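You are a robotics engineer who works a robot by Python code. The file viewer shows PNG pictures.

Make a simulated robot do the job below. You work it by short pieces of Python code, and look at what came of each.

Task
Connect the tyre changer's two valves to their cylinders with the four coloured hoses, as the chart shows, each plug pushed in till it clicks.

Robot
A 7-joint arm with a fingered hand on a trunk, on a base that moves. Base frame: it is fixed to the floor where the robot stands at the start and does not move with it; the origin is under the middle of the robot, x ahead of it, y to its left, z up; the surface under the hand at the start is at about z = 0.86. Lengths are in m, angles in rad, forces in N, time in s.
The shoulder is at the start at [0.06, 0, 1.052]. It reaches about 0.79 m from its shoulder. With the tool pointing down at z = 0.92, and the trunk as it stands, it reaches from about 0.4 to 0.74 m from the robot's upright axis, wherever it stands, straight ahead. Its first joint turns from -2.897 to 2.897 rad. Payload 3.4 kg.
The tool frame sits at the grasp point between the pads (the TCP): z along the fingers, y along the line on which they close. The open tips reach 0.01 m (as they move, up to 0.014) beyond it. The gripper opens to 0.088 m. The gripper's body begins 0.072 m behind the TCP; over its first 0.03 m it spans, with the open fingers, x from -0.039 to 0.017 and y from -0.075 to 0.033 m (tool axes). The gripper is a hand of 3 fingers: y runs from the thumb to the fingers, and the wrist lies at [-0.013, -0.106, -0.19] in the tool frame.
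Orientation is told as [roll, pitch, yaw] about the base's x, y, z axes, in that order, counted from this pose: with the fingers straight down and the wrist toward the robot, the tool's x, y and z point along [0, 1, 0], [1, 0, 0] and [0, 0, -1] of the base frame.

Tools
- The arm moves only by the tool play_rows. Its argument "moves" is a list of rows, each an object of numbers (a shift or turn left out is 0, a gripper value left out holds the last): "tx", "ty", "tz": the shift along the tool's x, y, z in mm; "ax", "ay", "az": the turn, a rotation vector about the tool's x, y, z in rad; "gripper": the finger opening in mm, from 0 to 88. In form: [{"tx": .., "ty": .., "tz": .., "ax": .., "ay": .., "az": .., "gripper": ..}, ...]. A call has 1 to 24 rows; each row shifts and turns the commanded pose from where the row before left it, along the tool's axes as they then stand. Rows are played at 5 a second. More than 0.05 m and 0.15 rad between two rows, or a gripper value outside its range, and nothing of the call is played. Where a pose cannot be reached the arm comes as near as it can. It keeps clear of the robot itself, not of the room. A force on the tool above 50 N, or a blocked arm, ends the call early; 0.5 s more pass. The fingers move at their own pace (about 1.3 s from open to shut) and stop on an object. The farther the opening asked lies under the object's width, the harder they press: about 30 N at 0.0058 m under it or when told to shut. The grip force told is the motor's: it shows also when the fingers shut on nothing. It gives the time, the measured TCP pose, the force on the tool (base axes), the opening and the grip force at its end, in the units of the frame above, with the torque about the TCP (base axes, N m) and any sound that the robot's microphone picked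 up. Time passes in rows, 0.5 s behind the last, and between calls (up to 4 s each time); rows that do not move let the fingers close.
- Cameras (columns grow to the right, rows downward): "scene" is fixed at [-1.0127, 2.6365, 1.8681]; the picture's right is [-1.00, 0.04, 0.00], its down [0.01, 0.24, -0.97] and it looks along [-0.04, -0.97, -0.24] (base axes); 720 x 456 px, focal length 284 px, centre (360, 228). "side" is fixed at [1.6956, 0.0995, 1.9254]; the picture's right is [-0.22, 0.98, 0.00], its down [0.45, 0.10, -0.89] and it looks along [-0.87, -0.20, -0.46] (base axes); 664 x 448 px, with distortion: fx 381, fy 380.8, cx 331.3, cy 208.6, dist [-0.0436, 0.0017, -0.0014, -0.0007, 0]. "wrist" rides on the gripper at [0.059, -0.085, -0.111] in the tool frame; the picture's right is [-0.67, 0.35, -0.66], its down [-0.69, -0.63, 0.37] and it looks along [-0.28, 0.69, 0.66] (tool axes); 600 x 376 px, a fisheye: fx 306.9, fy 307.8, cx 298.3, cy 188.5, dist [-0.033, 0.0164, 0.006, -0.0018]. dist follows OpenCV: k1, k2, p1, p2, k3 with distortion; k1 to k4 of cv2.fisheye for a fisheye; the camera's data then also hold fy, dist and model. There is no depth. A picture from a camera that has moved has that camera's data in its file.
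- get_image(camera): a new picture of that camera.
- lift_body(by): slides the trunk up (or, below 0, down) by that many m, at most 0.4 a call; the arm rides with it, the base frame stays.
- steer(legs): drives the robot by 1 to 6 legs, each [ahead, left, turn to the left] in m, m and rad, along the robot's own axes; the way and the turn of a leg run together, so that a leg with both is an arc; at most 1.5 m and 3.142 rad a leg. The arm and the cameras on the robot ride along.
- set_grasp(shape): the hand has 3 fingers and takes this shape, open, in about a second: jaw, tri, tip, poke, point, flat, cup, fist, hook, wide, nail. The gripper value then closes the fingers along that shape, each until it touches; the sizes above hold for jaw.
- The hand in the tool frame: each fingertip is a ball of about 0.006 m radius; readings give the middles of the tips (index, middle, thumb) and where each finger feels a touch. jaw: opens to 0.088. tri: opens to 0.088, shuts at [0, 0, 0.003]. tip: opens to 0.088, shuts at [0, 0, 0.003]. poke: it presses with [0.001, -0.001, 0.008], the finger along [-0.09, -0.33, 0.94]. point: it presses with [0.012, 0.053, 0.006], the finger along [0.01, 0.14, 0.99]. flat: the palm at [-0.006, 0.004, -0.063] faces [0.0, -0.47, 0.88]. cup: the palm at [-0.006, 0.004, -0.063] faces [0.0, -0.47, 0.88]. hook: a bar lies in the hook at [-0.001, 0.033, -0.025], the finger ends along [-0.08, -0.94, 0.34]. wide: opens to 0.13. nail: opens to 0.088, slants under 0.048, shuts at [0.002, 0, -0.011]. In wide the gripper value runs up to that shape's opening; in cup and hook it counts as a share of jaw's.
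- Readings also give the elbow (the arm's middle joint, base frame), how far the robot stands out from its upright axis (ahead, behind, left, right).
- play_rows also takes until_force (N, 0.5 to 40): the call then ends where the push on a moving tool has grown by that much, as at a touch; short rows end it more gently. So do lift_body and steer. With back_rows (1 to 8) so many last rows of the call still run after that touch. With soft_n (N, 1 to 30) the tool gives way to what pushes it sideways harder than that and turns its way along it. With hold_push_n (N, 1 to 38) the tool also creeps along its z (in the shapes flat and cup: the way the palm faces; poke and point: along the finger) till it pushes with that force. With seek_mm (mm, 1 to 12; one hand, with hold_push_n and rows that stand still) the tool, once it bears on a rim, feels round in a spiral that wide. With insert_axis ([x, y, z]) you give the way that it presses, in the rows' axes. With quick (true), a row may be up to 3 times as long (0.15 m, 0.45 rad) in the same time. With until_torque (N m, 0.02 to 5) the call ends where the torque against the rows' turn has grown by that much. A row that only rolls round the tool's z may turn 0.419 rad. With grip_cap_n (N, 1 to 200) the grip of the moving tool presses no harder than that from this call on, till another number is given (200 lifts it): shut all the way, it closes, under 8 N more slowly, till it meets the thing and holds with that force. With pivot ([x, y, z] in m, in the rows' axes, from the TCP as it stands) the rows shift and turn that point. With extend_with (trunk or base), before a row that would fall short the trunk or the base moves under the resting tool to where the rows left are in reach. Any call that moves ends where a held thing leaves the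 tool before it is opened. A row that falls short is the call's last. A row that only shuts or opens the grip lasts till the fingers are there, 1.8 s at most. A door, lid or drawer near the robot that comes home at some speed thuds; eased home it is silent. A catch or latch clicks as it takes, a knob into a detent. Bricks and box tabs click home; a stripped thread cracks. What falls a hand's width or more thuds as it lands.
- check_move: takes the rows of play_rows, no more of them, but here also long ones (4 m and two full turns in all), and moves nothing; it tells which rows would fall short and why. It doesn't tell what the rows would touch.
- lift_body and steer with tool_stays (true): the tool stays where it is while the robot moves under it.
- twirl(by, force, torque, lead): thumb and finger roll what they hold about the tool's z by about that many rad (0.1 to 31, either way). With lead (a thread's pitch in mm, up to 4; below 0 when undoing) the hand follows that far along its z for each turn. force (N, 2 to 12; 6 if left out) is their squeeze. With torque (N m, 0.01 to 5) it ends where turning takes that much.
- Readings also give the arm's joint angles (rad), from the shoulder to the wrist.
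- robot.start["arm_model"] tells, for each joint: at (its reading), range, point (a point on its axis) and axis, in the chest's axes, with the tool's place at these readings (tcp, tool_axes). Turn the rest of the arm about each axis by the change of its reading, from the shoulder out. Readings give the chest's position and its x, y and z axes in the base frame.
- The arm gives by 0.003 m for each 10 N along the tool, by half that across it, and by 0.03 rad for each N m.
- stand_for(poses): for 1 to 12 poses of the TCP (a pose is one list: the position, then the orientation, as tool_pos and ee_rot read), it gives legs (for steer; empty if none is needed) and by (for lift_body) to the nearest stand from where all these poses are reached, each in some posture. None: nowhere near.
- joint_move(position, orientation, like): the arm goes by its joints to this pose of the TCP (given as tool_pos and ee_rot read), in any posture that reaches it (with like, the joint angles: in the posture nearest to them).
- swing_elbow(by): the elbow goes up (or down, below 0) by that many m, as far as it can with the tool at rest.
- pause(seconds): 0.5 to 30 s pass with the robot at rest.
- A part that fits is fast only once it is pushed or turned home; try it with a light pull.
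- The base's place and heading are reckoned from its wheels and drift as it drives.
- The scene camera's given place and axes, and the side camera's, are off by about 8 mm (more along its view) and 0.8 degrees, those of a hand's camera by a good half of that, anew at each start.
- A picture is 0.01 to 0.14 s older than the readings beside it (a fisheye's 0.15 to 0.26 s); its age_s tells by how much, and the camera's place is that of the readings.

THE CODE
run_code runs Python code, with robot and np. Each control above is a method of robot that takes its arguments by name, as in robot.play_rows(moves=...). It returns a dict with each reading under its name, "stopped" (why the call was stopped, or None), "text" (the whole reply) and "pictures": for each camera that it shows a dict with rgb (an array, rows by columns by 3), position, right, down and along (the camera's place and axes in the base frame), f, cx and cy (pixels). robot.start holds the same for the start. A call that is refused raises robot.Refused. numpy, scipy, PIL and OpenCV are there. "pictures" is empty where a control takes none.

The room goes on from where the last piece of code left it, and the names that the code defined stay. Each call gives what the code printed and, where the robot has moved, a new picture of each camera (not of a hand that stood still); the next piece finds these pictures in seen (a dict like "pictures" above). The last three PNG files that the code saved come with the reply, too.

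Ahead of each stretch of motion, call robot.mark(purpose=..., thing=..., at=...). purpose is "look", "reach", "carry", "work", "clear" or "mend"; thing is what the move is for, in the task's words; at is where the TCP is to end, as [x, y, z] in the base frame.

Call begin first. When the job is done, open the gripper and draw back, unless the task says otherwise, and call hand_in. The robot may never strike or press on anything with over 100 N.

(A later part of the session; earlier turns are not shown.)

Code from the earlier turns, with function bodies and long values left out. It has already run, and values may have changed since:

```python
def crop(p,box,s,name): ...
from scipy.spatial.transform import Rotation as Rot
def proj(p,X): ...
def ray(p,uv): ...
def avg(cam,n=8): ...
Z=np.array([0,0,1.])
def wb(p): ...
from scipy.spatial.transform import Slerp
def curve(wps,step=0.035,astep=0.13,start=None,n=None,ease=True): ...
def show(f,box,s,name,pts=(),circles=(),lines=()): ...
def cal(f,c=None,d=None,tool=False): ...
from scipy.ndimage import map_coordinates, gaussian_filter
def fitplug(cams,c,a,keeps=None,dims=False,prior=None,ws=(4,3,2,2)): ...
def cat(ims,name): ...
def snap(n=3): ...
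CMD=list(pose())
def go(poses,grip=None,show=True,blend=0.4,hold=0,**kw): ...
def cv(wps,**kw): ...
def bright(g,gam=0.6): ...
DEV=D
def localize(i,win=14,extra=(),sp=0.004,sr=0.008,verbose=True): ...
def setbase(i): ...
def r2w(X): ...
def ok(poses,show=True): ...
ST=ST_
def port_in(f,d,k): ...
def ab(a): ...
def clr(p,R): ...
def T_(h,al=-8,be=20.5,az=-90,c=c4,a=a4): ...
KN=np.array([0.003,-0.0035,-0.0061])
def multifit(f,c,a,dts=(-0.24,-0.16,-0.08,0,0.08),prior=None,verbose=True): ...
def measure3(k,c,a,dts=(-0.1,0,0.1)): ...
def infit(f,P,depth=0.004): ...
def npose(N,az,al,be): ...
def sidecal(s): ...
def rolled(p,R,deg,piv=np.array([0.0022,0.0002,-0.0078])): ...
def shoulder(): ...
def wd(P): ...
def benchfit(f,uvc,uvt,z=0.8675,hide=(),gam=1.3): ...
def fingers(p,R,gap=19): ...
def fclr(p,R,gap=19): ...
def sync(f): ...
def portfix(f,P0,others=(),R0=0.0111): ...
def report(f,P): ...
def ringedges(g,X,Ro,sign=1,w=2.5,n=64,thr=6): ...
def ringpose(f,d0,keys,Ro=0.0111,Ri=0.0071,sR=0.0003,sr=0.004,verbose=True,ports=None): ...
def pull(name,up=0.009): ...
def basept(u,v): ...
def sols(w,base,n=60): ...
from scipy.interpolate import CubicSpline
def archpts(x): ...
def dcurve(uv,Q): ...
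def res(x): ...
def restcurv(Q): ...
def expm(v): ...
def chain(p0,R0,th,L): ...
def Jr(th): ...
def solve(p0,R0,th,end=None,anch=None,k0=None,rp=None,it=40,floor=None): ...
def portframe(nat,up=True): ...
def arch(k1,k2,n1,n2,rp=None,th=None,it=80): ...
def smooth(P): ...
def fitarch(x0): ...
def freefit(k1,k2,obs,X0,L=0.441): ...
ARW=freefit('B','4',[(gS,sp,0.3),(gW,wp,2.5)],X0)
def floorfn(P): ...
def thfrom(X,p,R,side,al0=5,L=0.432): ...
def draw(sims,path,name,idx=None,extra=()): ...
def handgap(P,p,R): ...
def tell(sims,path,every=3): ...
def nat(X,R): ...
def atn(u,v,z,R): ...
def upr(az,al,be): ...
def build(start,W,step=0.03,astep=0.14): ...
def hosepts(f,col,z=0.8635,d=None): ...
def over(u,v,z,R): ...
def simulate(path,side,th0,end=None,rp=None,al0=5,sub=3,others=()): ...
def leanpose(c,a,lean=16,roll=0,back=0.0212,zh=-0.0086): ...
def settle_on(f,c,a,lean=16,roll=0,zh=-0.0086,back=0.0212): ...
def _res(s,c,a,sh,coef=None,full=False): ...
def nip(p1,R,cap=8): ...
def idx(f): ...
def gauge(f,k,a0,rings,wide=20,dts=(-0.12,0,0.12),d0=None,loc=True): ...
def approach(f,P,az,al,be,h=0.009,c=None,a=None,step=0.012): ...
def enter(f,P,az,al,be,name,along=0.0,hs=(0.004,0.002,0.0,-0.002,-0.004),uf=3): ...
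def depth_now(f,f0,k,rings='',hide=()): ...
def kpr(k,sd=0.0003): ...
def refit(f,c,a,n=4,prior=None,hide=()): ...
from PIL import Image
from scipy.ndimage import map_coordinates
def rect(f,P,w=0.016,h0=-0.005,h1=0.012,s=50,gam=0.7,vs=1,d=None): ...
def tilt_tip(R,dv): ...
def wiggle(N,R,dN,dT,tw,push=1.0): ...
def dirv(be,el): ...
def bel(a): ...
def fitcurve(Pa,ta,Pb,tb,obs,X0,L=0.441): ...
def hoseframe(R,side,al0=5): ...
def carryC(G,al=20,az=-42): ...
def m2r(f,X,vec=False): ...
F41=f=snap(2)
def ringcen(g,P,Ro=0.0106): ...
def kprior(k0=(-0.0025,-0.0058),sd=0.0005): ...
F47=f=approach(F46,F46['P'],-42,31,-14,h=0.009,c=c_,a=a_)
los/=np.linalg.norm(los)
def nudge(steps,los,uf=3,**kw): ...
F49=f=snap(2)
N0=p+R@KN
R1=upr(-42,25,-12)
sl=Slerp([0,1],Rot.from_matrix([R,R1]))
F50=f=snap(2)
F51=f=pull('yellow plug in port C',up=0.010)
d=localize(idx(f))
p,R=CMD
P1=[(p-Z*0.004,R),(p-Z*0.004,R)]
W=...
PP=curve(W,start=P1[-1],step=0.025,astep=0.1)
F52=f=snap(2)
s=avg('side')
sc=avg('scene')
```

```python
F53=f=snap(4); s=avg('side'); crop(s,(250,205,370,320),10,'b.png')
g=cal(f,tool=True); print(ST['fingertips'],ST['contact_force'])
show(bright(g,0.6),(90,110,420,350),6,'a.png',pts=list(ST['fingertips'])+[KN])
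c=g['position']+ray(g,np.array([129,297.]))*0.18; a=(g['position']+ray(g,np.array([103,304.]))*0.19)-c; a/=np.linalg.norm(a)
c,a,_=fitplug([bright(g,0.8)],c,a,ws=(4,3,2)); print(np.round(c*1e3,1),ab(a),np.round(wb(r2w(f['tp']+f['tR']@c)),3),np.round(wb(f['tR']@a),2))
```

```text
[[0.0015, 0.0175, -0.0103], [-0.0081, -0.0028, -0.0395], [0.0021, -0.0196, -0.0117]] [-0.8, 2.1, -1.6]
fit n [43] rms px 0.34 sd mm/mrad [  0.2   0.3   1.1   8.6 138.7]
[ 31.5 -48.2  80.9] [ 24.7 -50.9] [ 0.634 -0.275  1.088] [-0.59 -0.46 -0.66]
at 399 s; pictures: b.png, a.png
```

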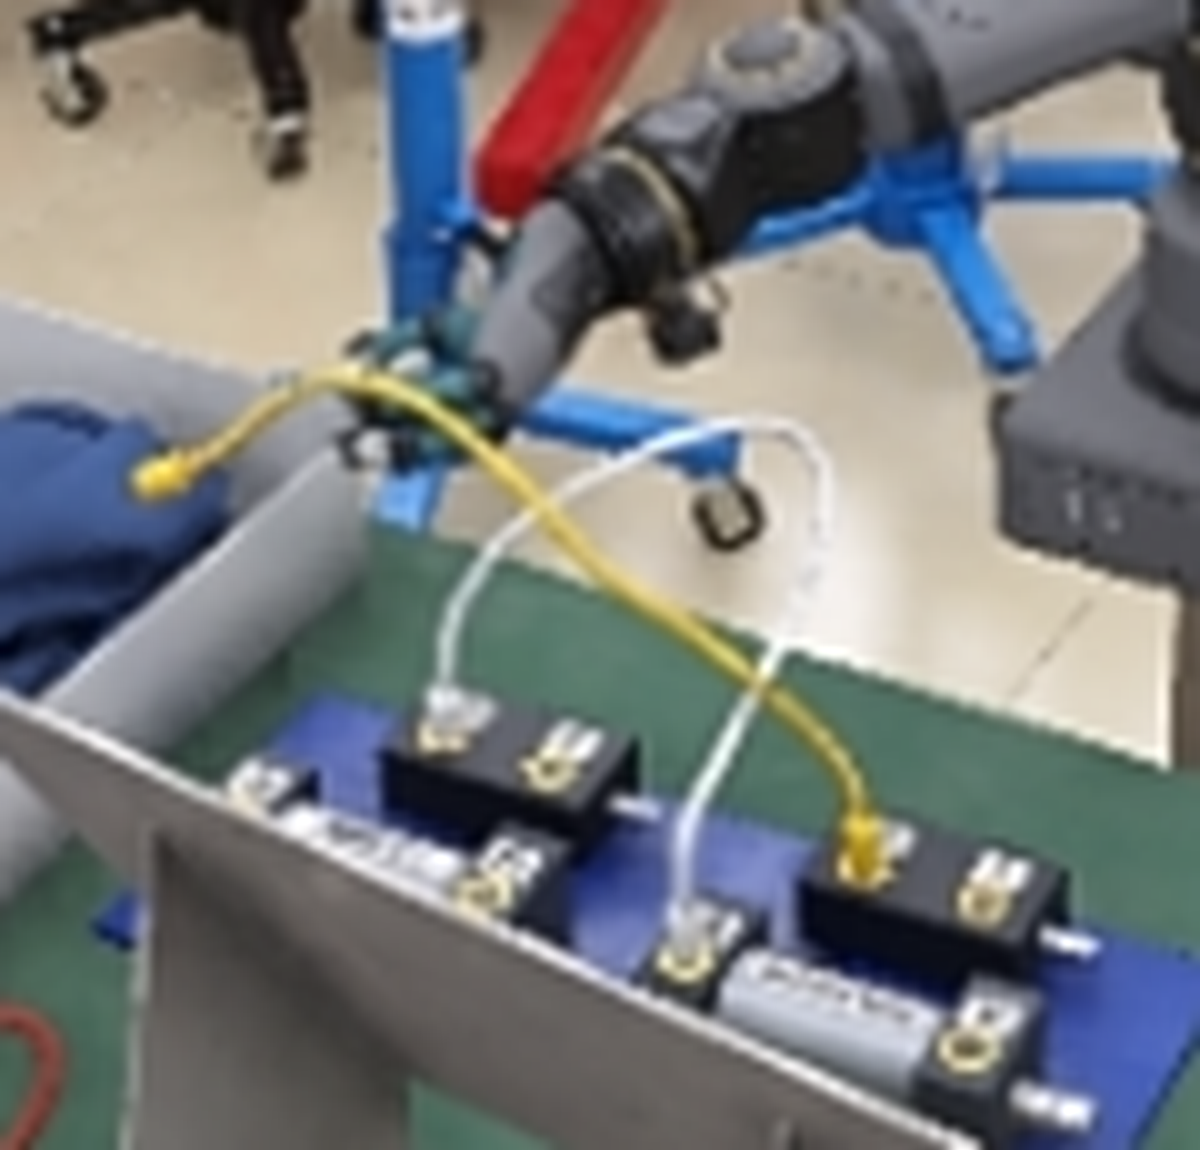

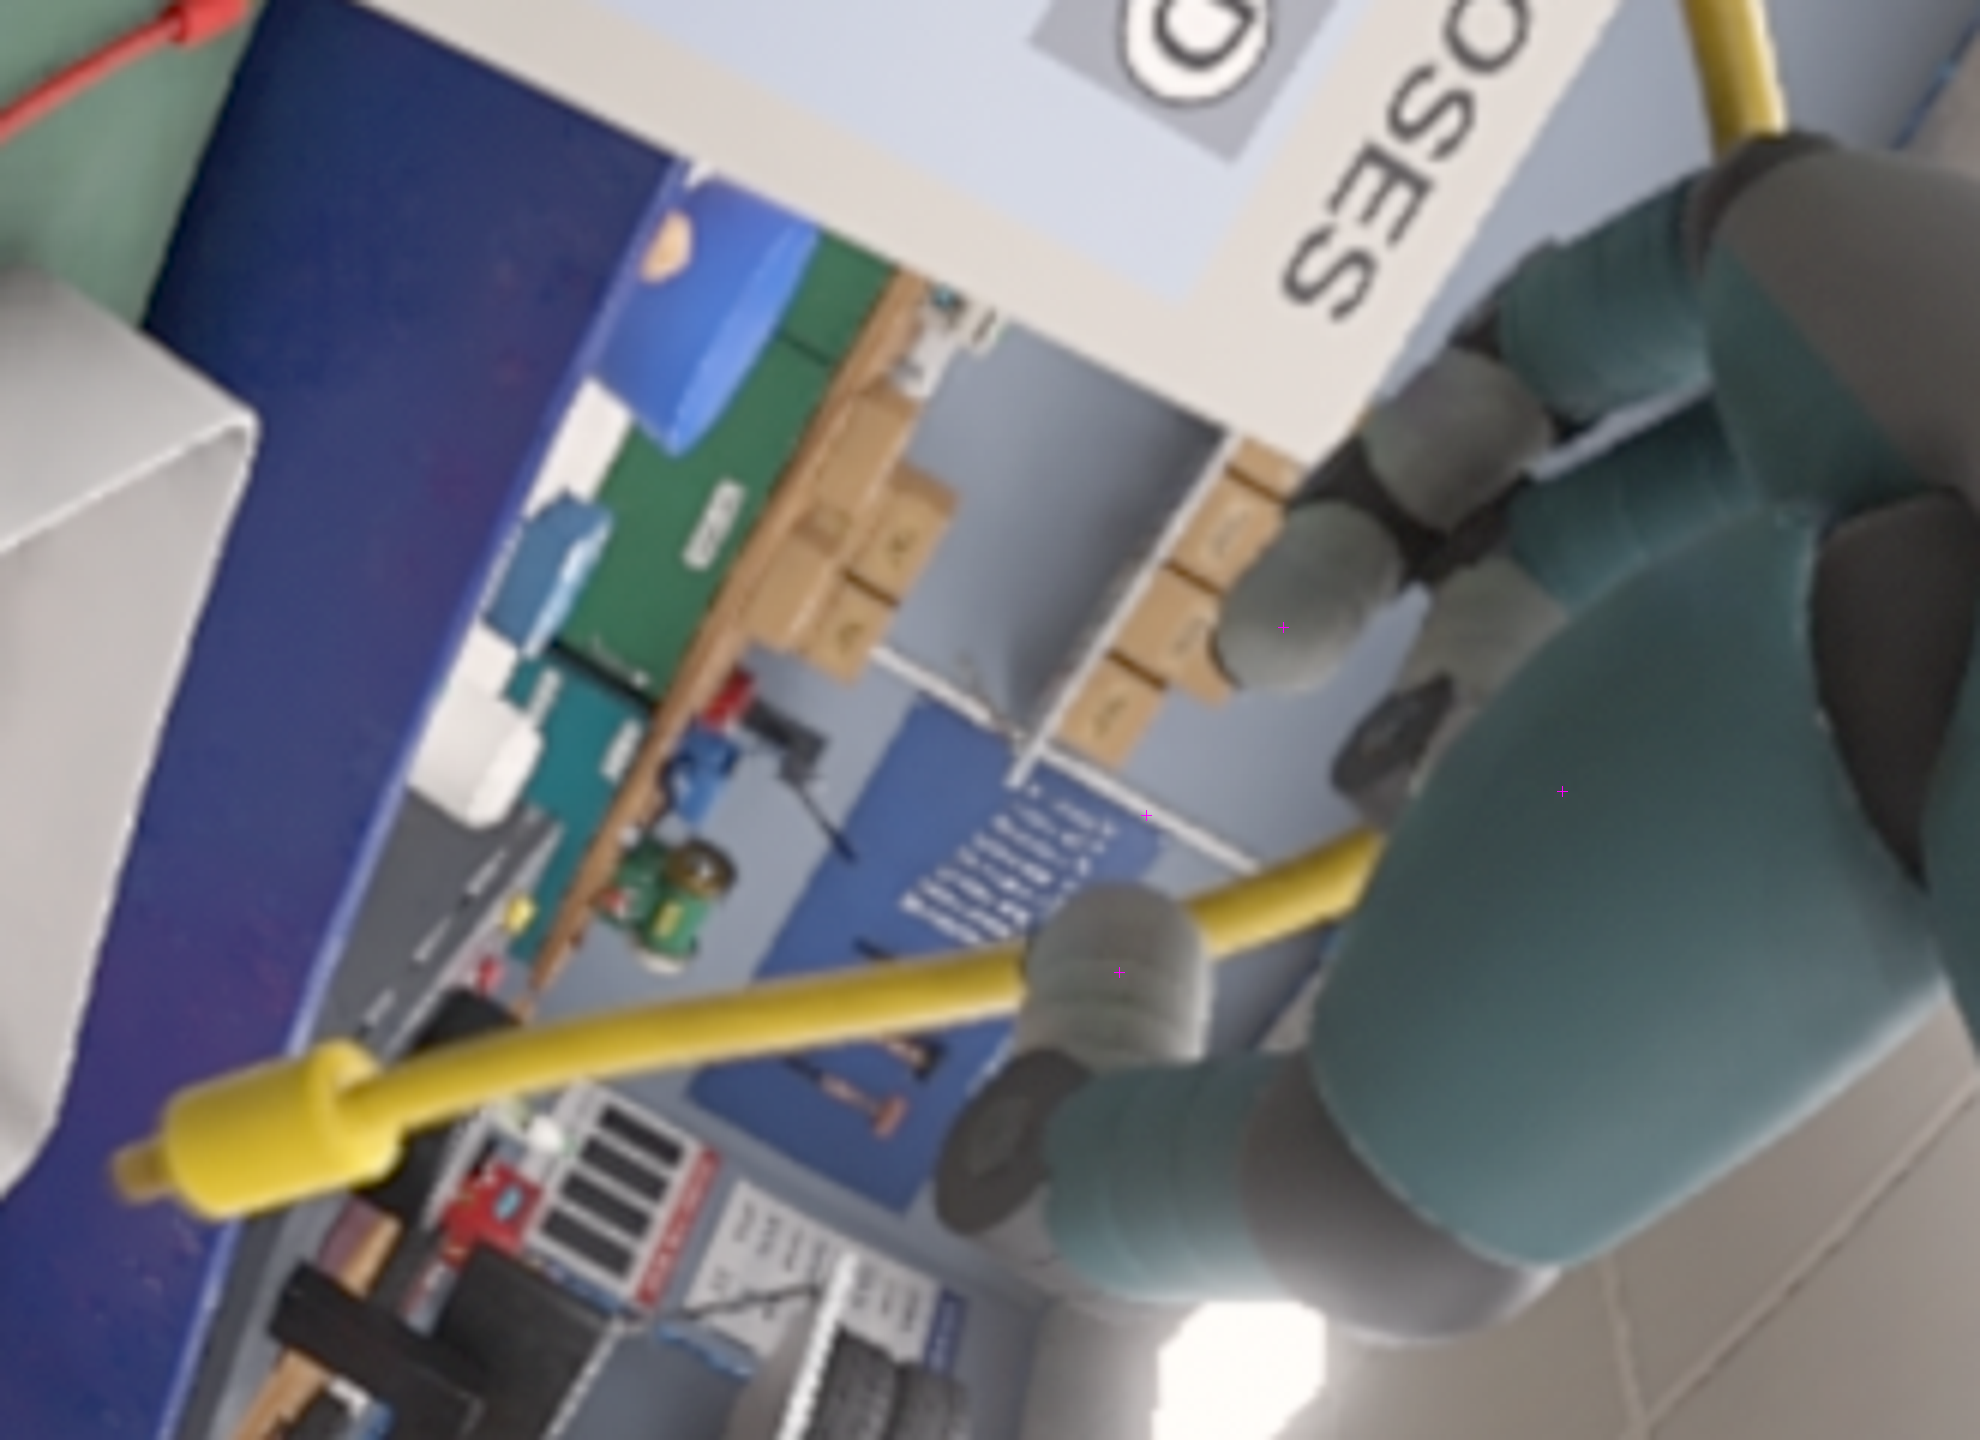

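```python
s=avg('side',12) if 'n' in avg.__code__.co_varnames else avg('side'); crop(s,(300,255,360,310),24,'b.png')
sc=avg('scene'); crop(sc,(175,215,245,265),20,'c.png')
Image.fromarray(bright(F53,0.7)['rgb']).resize((1500,940),Image.LANCZOS).save('a.png')
```

```text
at 399 s; pictures: b.png, c.png, a.png
```

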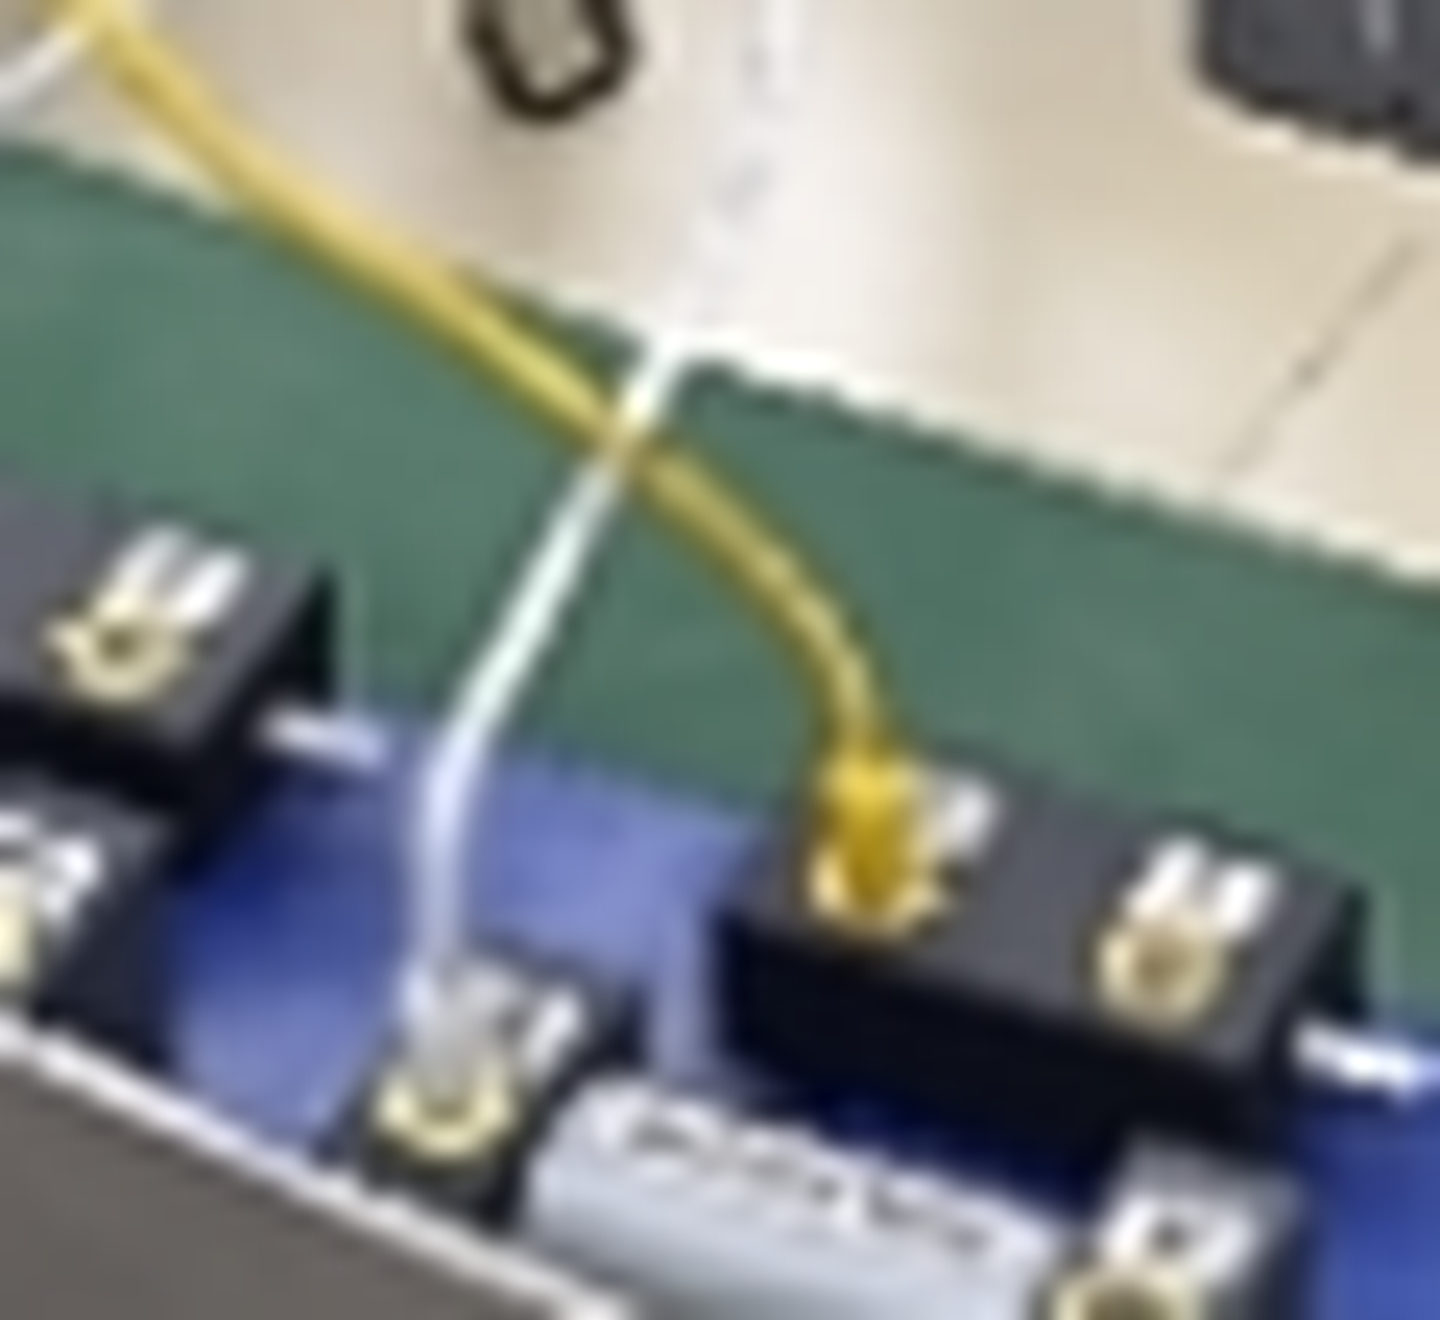

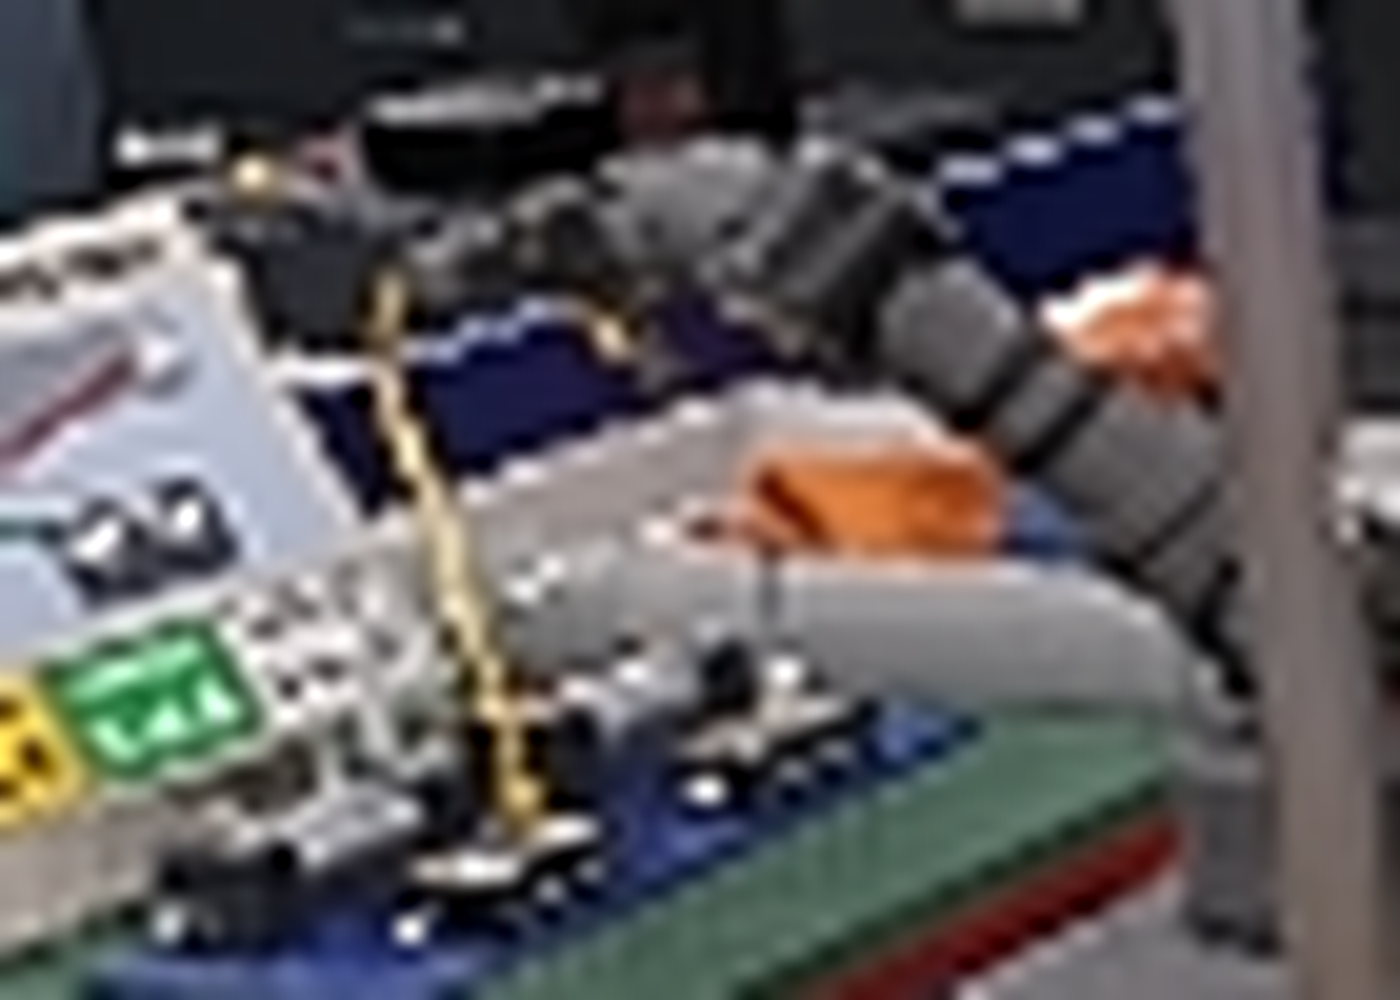

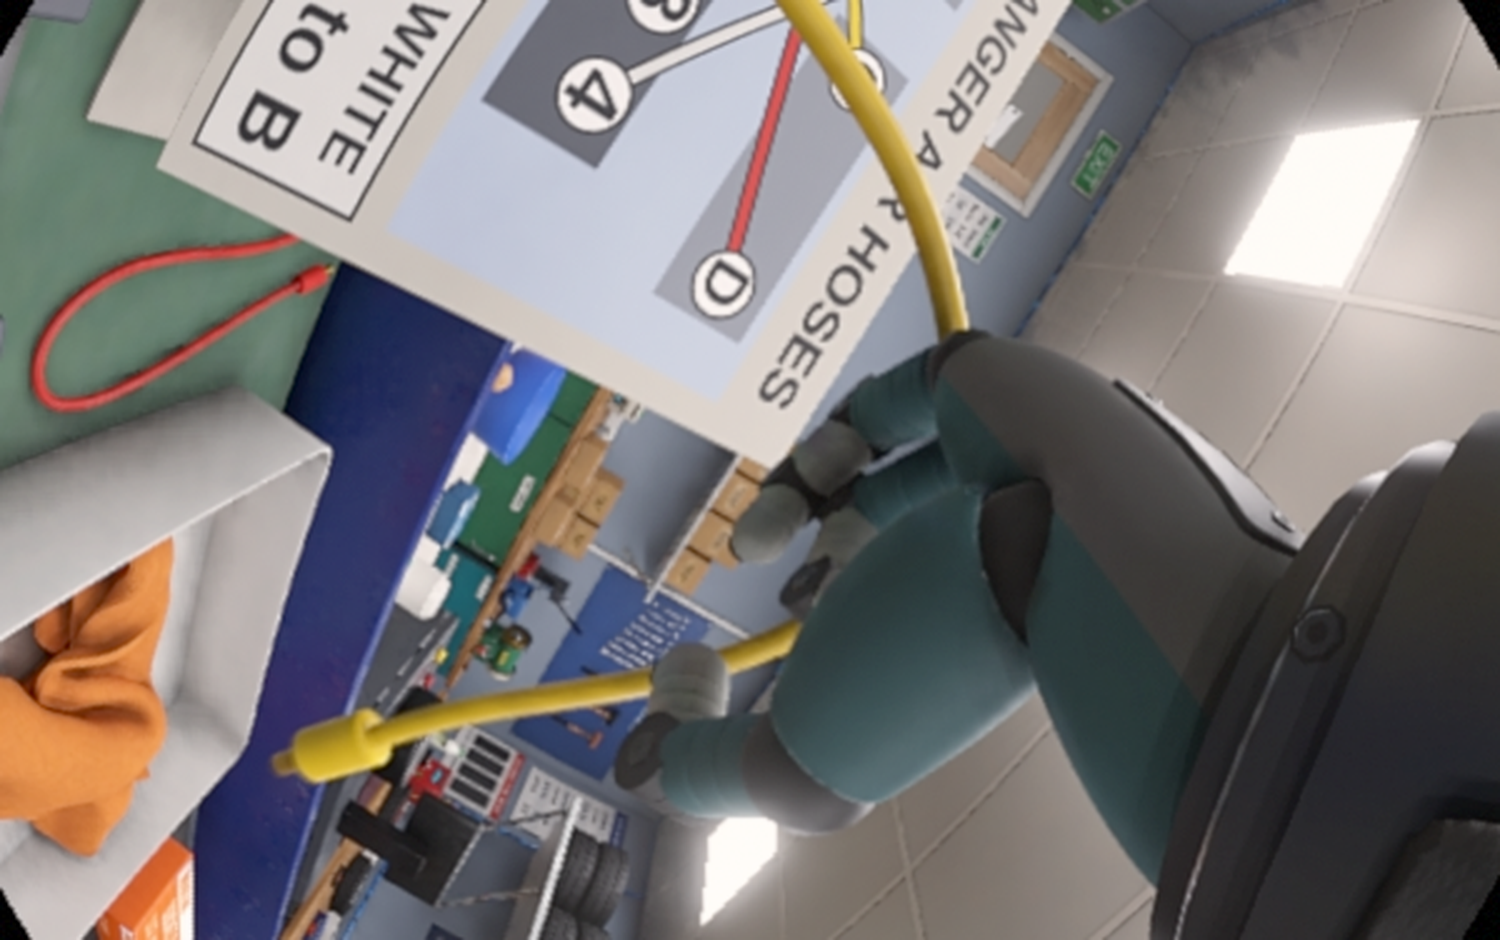

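```python
sync(F53); p,R=CMD
W=[atn(0.636,-0.192,1.11,upr(-60,14,-3)),atn(0.636,-0.19,1.085,upr(-61,10,-3))]
PP=cv(W,step=0.015,astep=0.06); print(len(PP),ok(PP),[handgap(ARW[::10],*w) for w in PP])
robot.mark(purpose='mend',thing='yellow hose pulled out of port C',at=[float(x) for x in PP[-1][0]])
r=go(PP,grip=32,hold=2)
F54=f=snap(2); s=avg('side'); crop(s,(250,205,370,320),9,'b.png')
g=cal(f,tool=True); show(bright(g,0.6),(60,90,440,370),5,'a.png',pts=list(ST['fingertips'])+[KN])
```

```text
5 True [(28, 'cam'), (13, 'cam'), (-3, 'cam'), (-13, 'cam'), (-10, 'cam')]
time_s: 400.9
contact_force: [-0.5, 0.3, 0.3]
mean force: [-0.34, 0.52, -0.54]
moment: [-0.01, -0.01, 0.01]
finger_gap: 0.0318
grasp_force: 0.0
fingertips: [[0.0006, 0.0219, -0.0102], [-0.0081, -0.0028, -0.0395], [0.001, -0.0236, -0.0121]]
joint angles: [2.255, -1.152, 1.63, 1.81, -0.349, -0.469, 0.045]
elbow: [0.2637, 0.0698, 1.1589]
at [ 0.5732 -0.3506  1.0871] off mm [0.7 1.8 0.1] rot [ 0.008 -0.002  0.003]
at 402 s; pictures: scene, wrist, side, b.png, a.png
```

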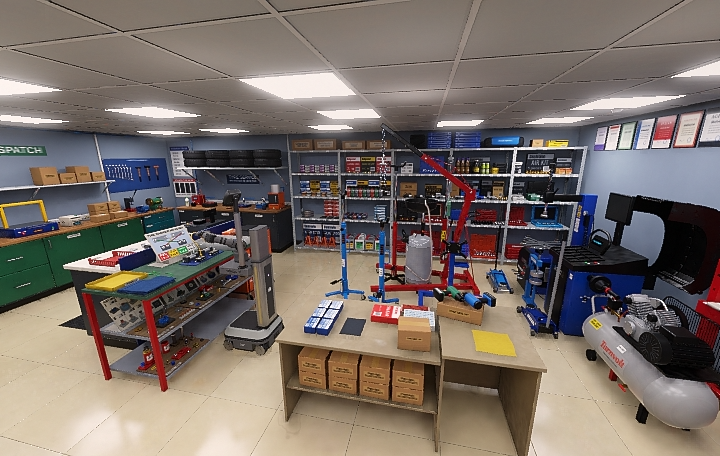

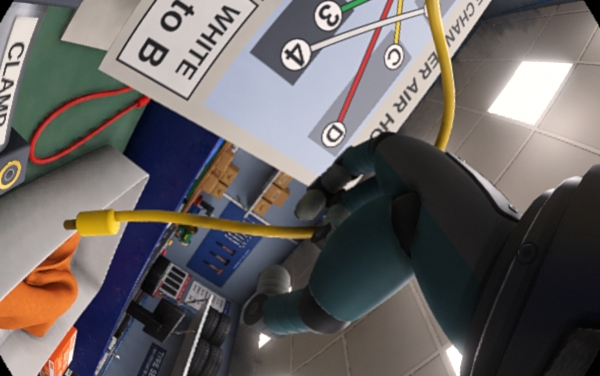

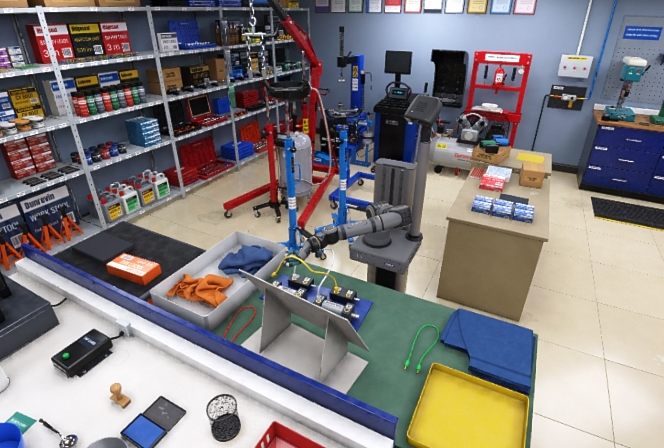

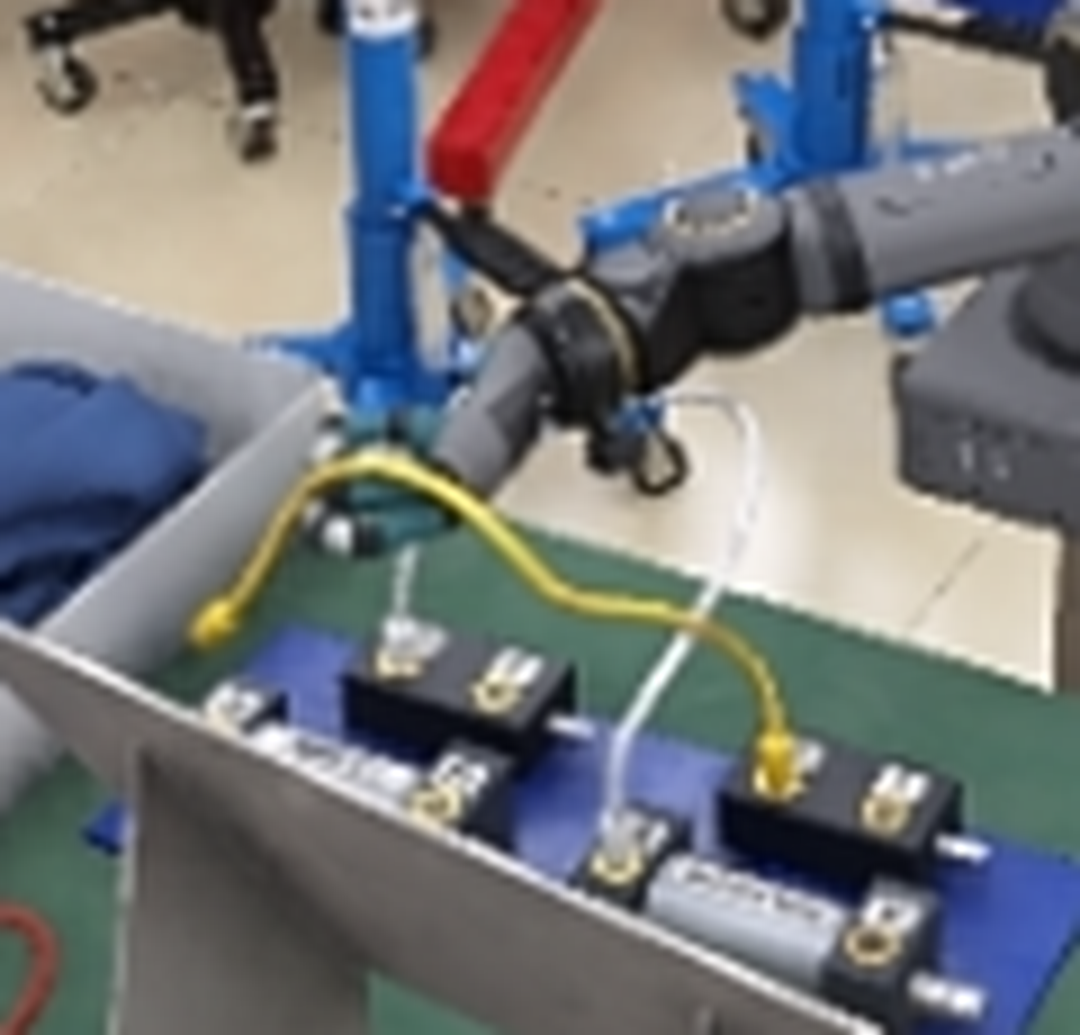

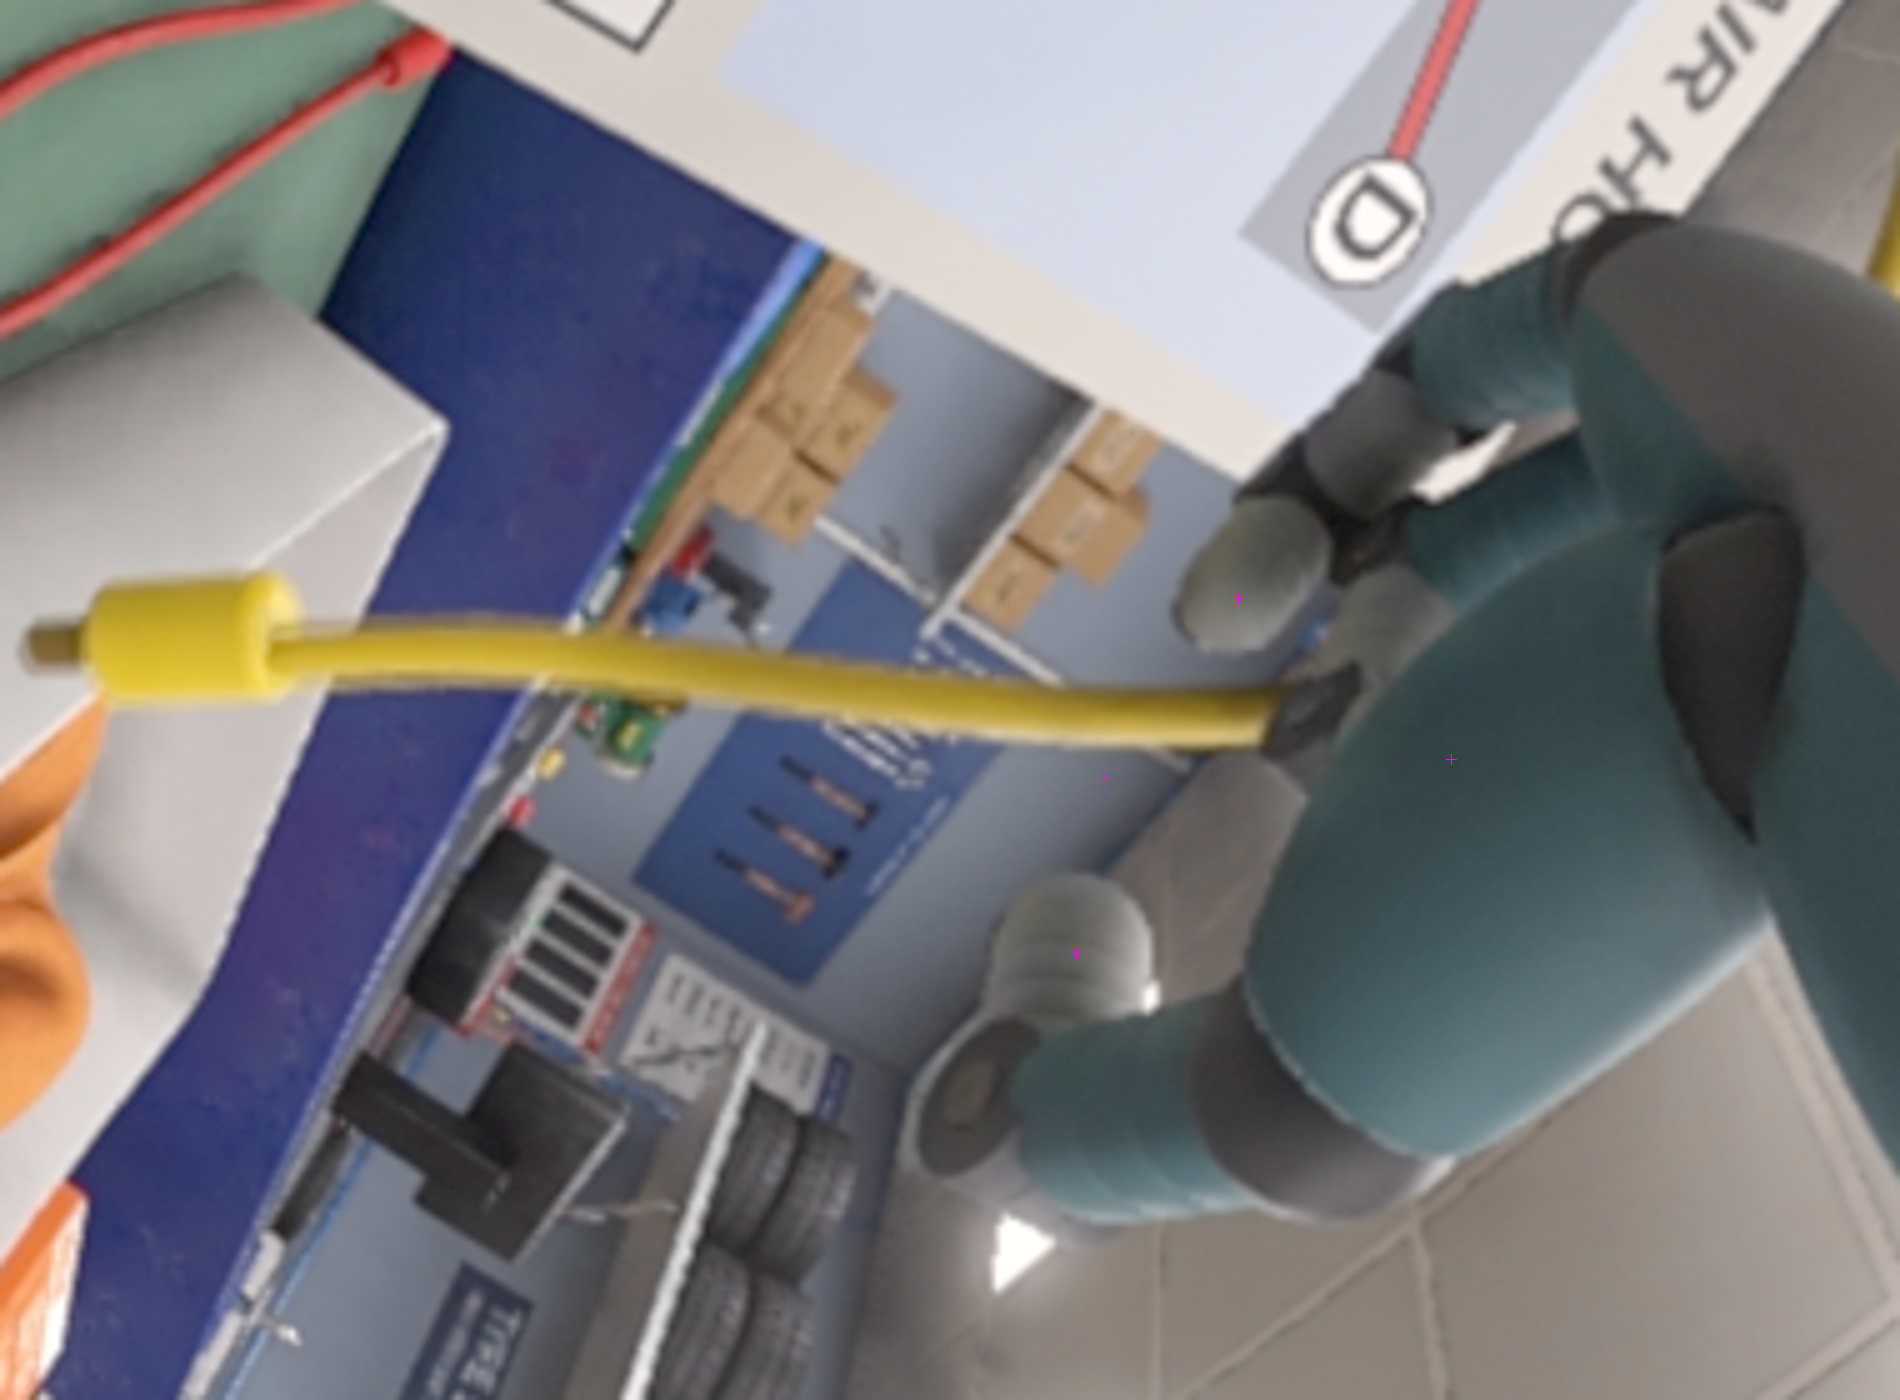

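```python
F55=f=snap(4); g=cal(f,tool=True)
def hosewidth(g,uv,tg,w=14,col='yellow'):
    """centre pixel and angular width of a hose near uv, tangent tg"""
    tg=np.array(tg,float); tg/=np.linalg.norm(tg); n=np.array([-tg[1],tg[0]]); ts=np.arange(-w,w+.01,.25); im=g['rgb'].astype(float)
    ye={'yellow':(im[...,0]+im[...,1])/2-im[...,2],'red':im[...,0]-im[...,1],'green':im[...,1]-(im[...,0]+im[...,2])/2}[col]
    pr=np.mean([map_coordinates(ye,(np.array(uv)+k*tg+ts[:,None]*n).T[::-1],order=1) for k in (-2,-1,0,1,2)],0); j=np.argmax(gaussian_filter(pr,6)); pk=gaussian_filter(pr,3)[j]
    lo=(pk+np.median(pr[:12]))/2; hi=(pk+np.median(pr[-12:]))/2; i=j
    while i>0 and pr[i]>lo: i-=1
    a=ts[i]+.25*(lo-pr[i])/(pr[i+1]-pr[i]); i=j
    while i<len(ts)-1 and pr[i]>hi: i+=1
    b=ts[i]-.25*(hi-pr[i])/(pr[i-1]-pr[i])
    ra,rb=ray(g,np.array(uv)+a*n),ray(g,np.array(uv)+b*n); return np.array(uv)+(a+b)/2*n,np.arccos(ra@rb/np.linalg.norm(ra)/np.linalg.norm(rb))
g1=cal(F41,tool=True)
for uv in ((280,236),(290,242),(300,249)):
    q,w=hosewidth(g1,uv,(1,0.62)); print('ref',np.round(q,1),'dia at .1445: %.2f'%(w*144.5))
for uv in ((306,234),(298,234),(290,234),(280,233),(270,232),(250,230),(230,228),(200,224),(160,220),(130,221)):
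    q,w=hosewidth(g,uv,(1,0.06)); rg=0.00585/w; print(np.round(q,1),'range %.0f'%(rg*1e3),np.round((g['position']+ray(g,q)*rg)*1e3,1))
c=g['position']+ray(g,np.array([97,218.]))*0.19; a=(g['position']+ray(g,np.array([65,219.]))*0.205)-c; a/=np.linalg.norm(a)
c,a,_=fitplug([bright(g,0.8)],c,a,ws=(5,3,2)); print(np.round(c*1e3,1),ab(a),np.round(wb(r2w(f['tp']+f['tR']@c)),3),np.round(wb(f['tR']@a),2))
S=sidecal(avg('side'))
im=show(S,(265,240,315,290),24,'b.png',pts=[r2w(f['tp']+f['tR']@np.array(x)) for x in list(ST['fingertips'])+[KN,c]])
```

```text
ref [280.1 235.8] dia at .1445: 5.69
ref [290.1 241.9] dia at .1445: 5.40
ref [300.1 248.8] dia at .1445: 5.75
[306.  233.6] range 212 [-28.8  44.8  30.7]
[298.  233.2] range 193 [-17.7  32.1  21. ]
[290.1 232.8] range 188 [-12.2  27.6  20.5]
[280.1 232.1] range 186 [-7.  24.5 22.7]
[270.1 230.9] range 176 [ 0.7 17.2 18.9]
[250.1 229.1] range 169 [11.7  8.8 18.8]
[230.1 226. ] range 159 [22.8 -0.1 16. ]
[200.2 221.3] range 178 [33.   2.9 39.3]
[160.2 216.1] range 170 [ 52.5 -11.7  39.5]
[130.3 216.2] range 189 [ 65.7 -15.6  61.7]
fit n [56] rms px 0.3 sd mm/mrad [ 0.2  0.3  1.1  6.5 14.9]
[ 78.6 -32.5  64.1] [ 43.  -29.6] [ 0.642 -0.248  0.997] [-0.17 -0.63 -0.76]
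at 402 s; pictures: b.png
```

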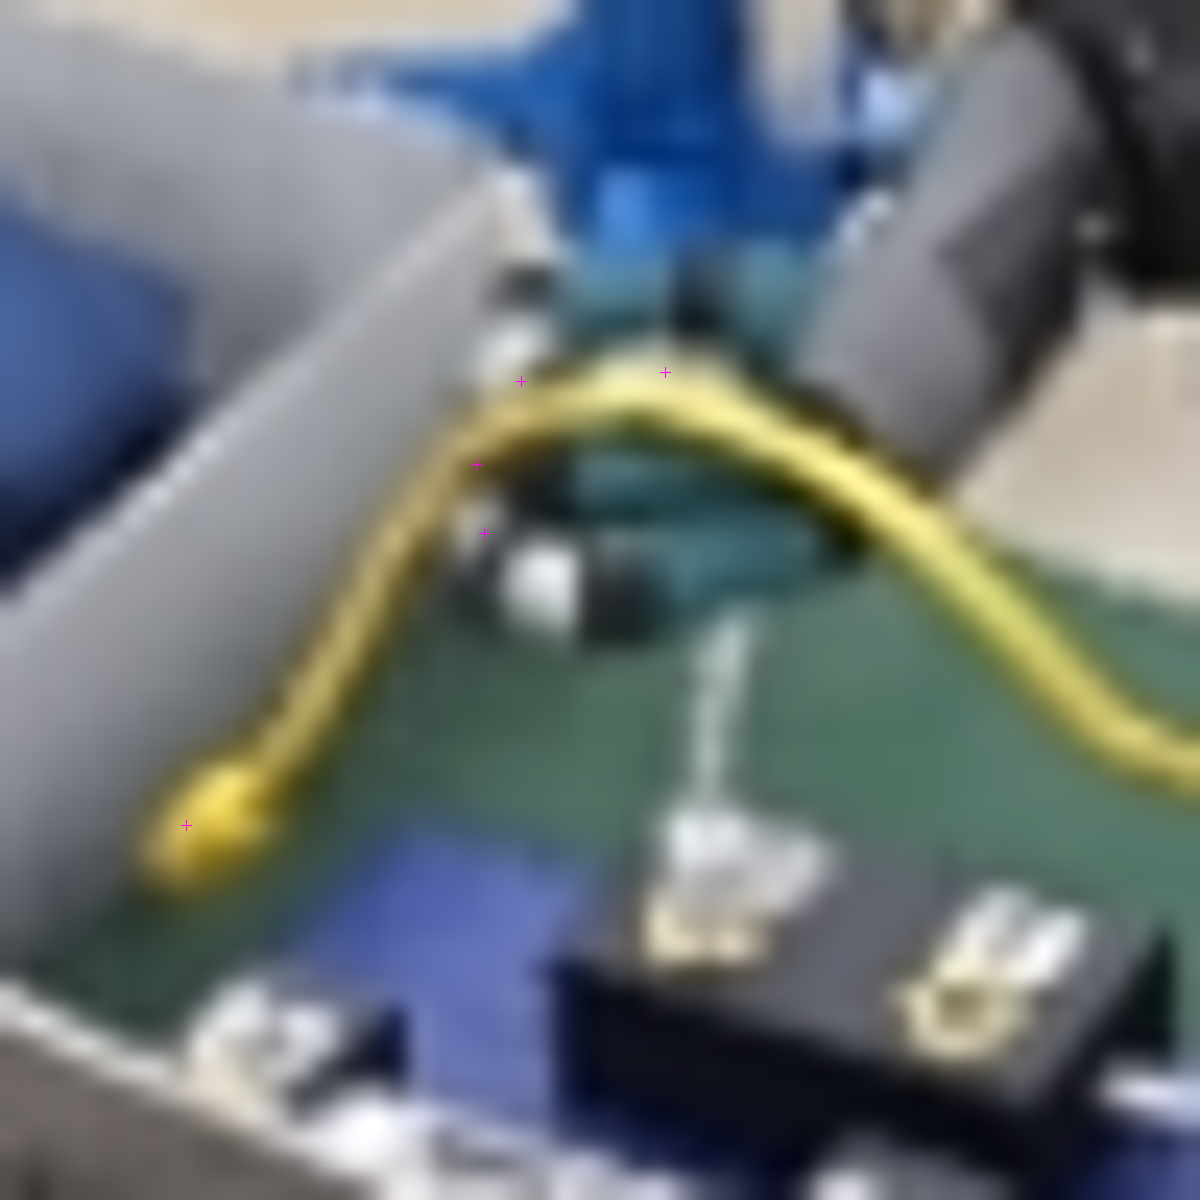

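```python
sc_=np.array([(900,510),(800,445),(700,405),(620,390),(550,400),(490,425),(440,480),(400,550),(350,640),(280,760),(240,800)])/24+[264.5,239.5]
sc_=CubicSpline(np.arange(len(sc_)),sc_)(np.linspace(0,len(sc_)-1,200))
for q in ((312,234),(298,233.2),(280,232.1),(270,231),(250,229),(230,226),(200,221.3),(160,216),(130,216)):
    rg=np.arange(0.12,0.24,0.0005); Xt=g['position']+rg[:,None]*ray(g,np.array(q,float)); Xw=np.array([r2w(f['tp']+f['tR']@x) for x in Xt]); D=dcurve(sc_,proj(S,Xw)); j=D.argmin()
    print(q,'range %.0f'%(rg[j]*1e3),np.round(Xt[j]*1e3,1),'miss %.2f'%D[j],'within .4px: %.0f-%.0f'%(rg[D<0.4+D[j]].min()*1e3,rg[D<0.4+D[j]].max()*1e3))
```

```text
(312, 234) range 160 [-9.5 14.2 -7.6] miss 0.01 within .4px: 157-162
(298, 233.2) range 159 [-4.2 11.9 -3.1] miss 0.01 within .4px: 157-161
(280, 232.1) range 158 [2.8 8.3 1.9] miss 0.01 within .4px: 156-160
(270, 231) range 158 [6.7 6.7 4.9] miss 0.04 within .4px: 156-160
(250, 229) range 158 [14.7  2.9 10.1] miss 0.01 within .4px: 156-160
(230, 226) range 159 [22.9 -0.3 15.8] miss 0.01 within .4px: 157-161
(200, 221.3) range 162 [35.4 -5.1 24.8] miss 0.00 within .4px: 160-164
(160, 216) range 168 [ 52.7 -12.8  37.1] miss 0.01 within .4px: 165-170
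(130, 216) range 172 [ 65.2 -21.7  45.5] miss 0.03 within .4px: 170-178
at 402 s; pictures: none, as the robot has not moved
```

```python
sync(F55); p,R=CMD
piv=np.array([-0.012,0.014,-0.012]); X=p+R@piv; R1=upr(-63,-10,-6)
PP=cv([(X+Z*0.004-R1@piv,R1)],step=0.015,astep=0.08); print(len(PP),ok(PP),clr(*PP[-1]),[handgap(ARW[::10],*w) for w in PP])
r=go(PP,grip=28,hold=2)
F56=f=snap(2); g=cal(f,tool=True); s=avg('side'); S=sidecal(s)
show(S,(265,240,315,290),20,'b.png',pts=[r2w(f['tp']+f['tR']@np.array(x)) for x in list(ST['fingertips'])+[KN]])
show(bright(g,0.6),(60,90,440,370),4,'a.png',pts=list(ST['fingertips'])+[KN])
```

```text
6 True (75, 'cam', 'v34') [(-12, 'cam'), (-15, 'wrist'), (-28, 'wrist'), (-40, 'wrist'), (-50, 'wrist'), (-51, 'wrist')]
time_s: 403.8
contact_force: [0.7, 0.4, -1.4]
mean force: [-0.12, 0.24, 0.01]
moment: [0.0, -0.02, 0.02]
finger_gap: 0.0275
grasp_force: 0.0
fingertips: [[0.0011, 0.0206, -0.0098], [-0.0077, -0.0035, -0.039], [0.0012, -0.0197, -0.0114]]
joint angles: [2.264, -1.449, 1.618, 1.812, 0.412, -0.555, -0.511]
elbow: [0.2832, 0.0795, 1.0816]
at [ 0.5749 -0.3538  1.0943] off mm [ 0.5  0.8 -0.6] rot [ 0.     0.005 -0.001]
at 405 s; pictures: scene, wrist, side, b.png, a.png
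```

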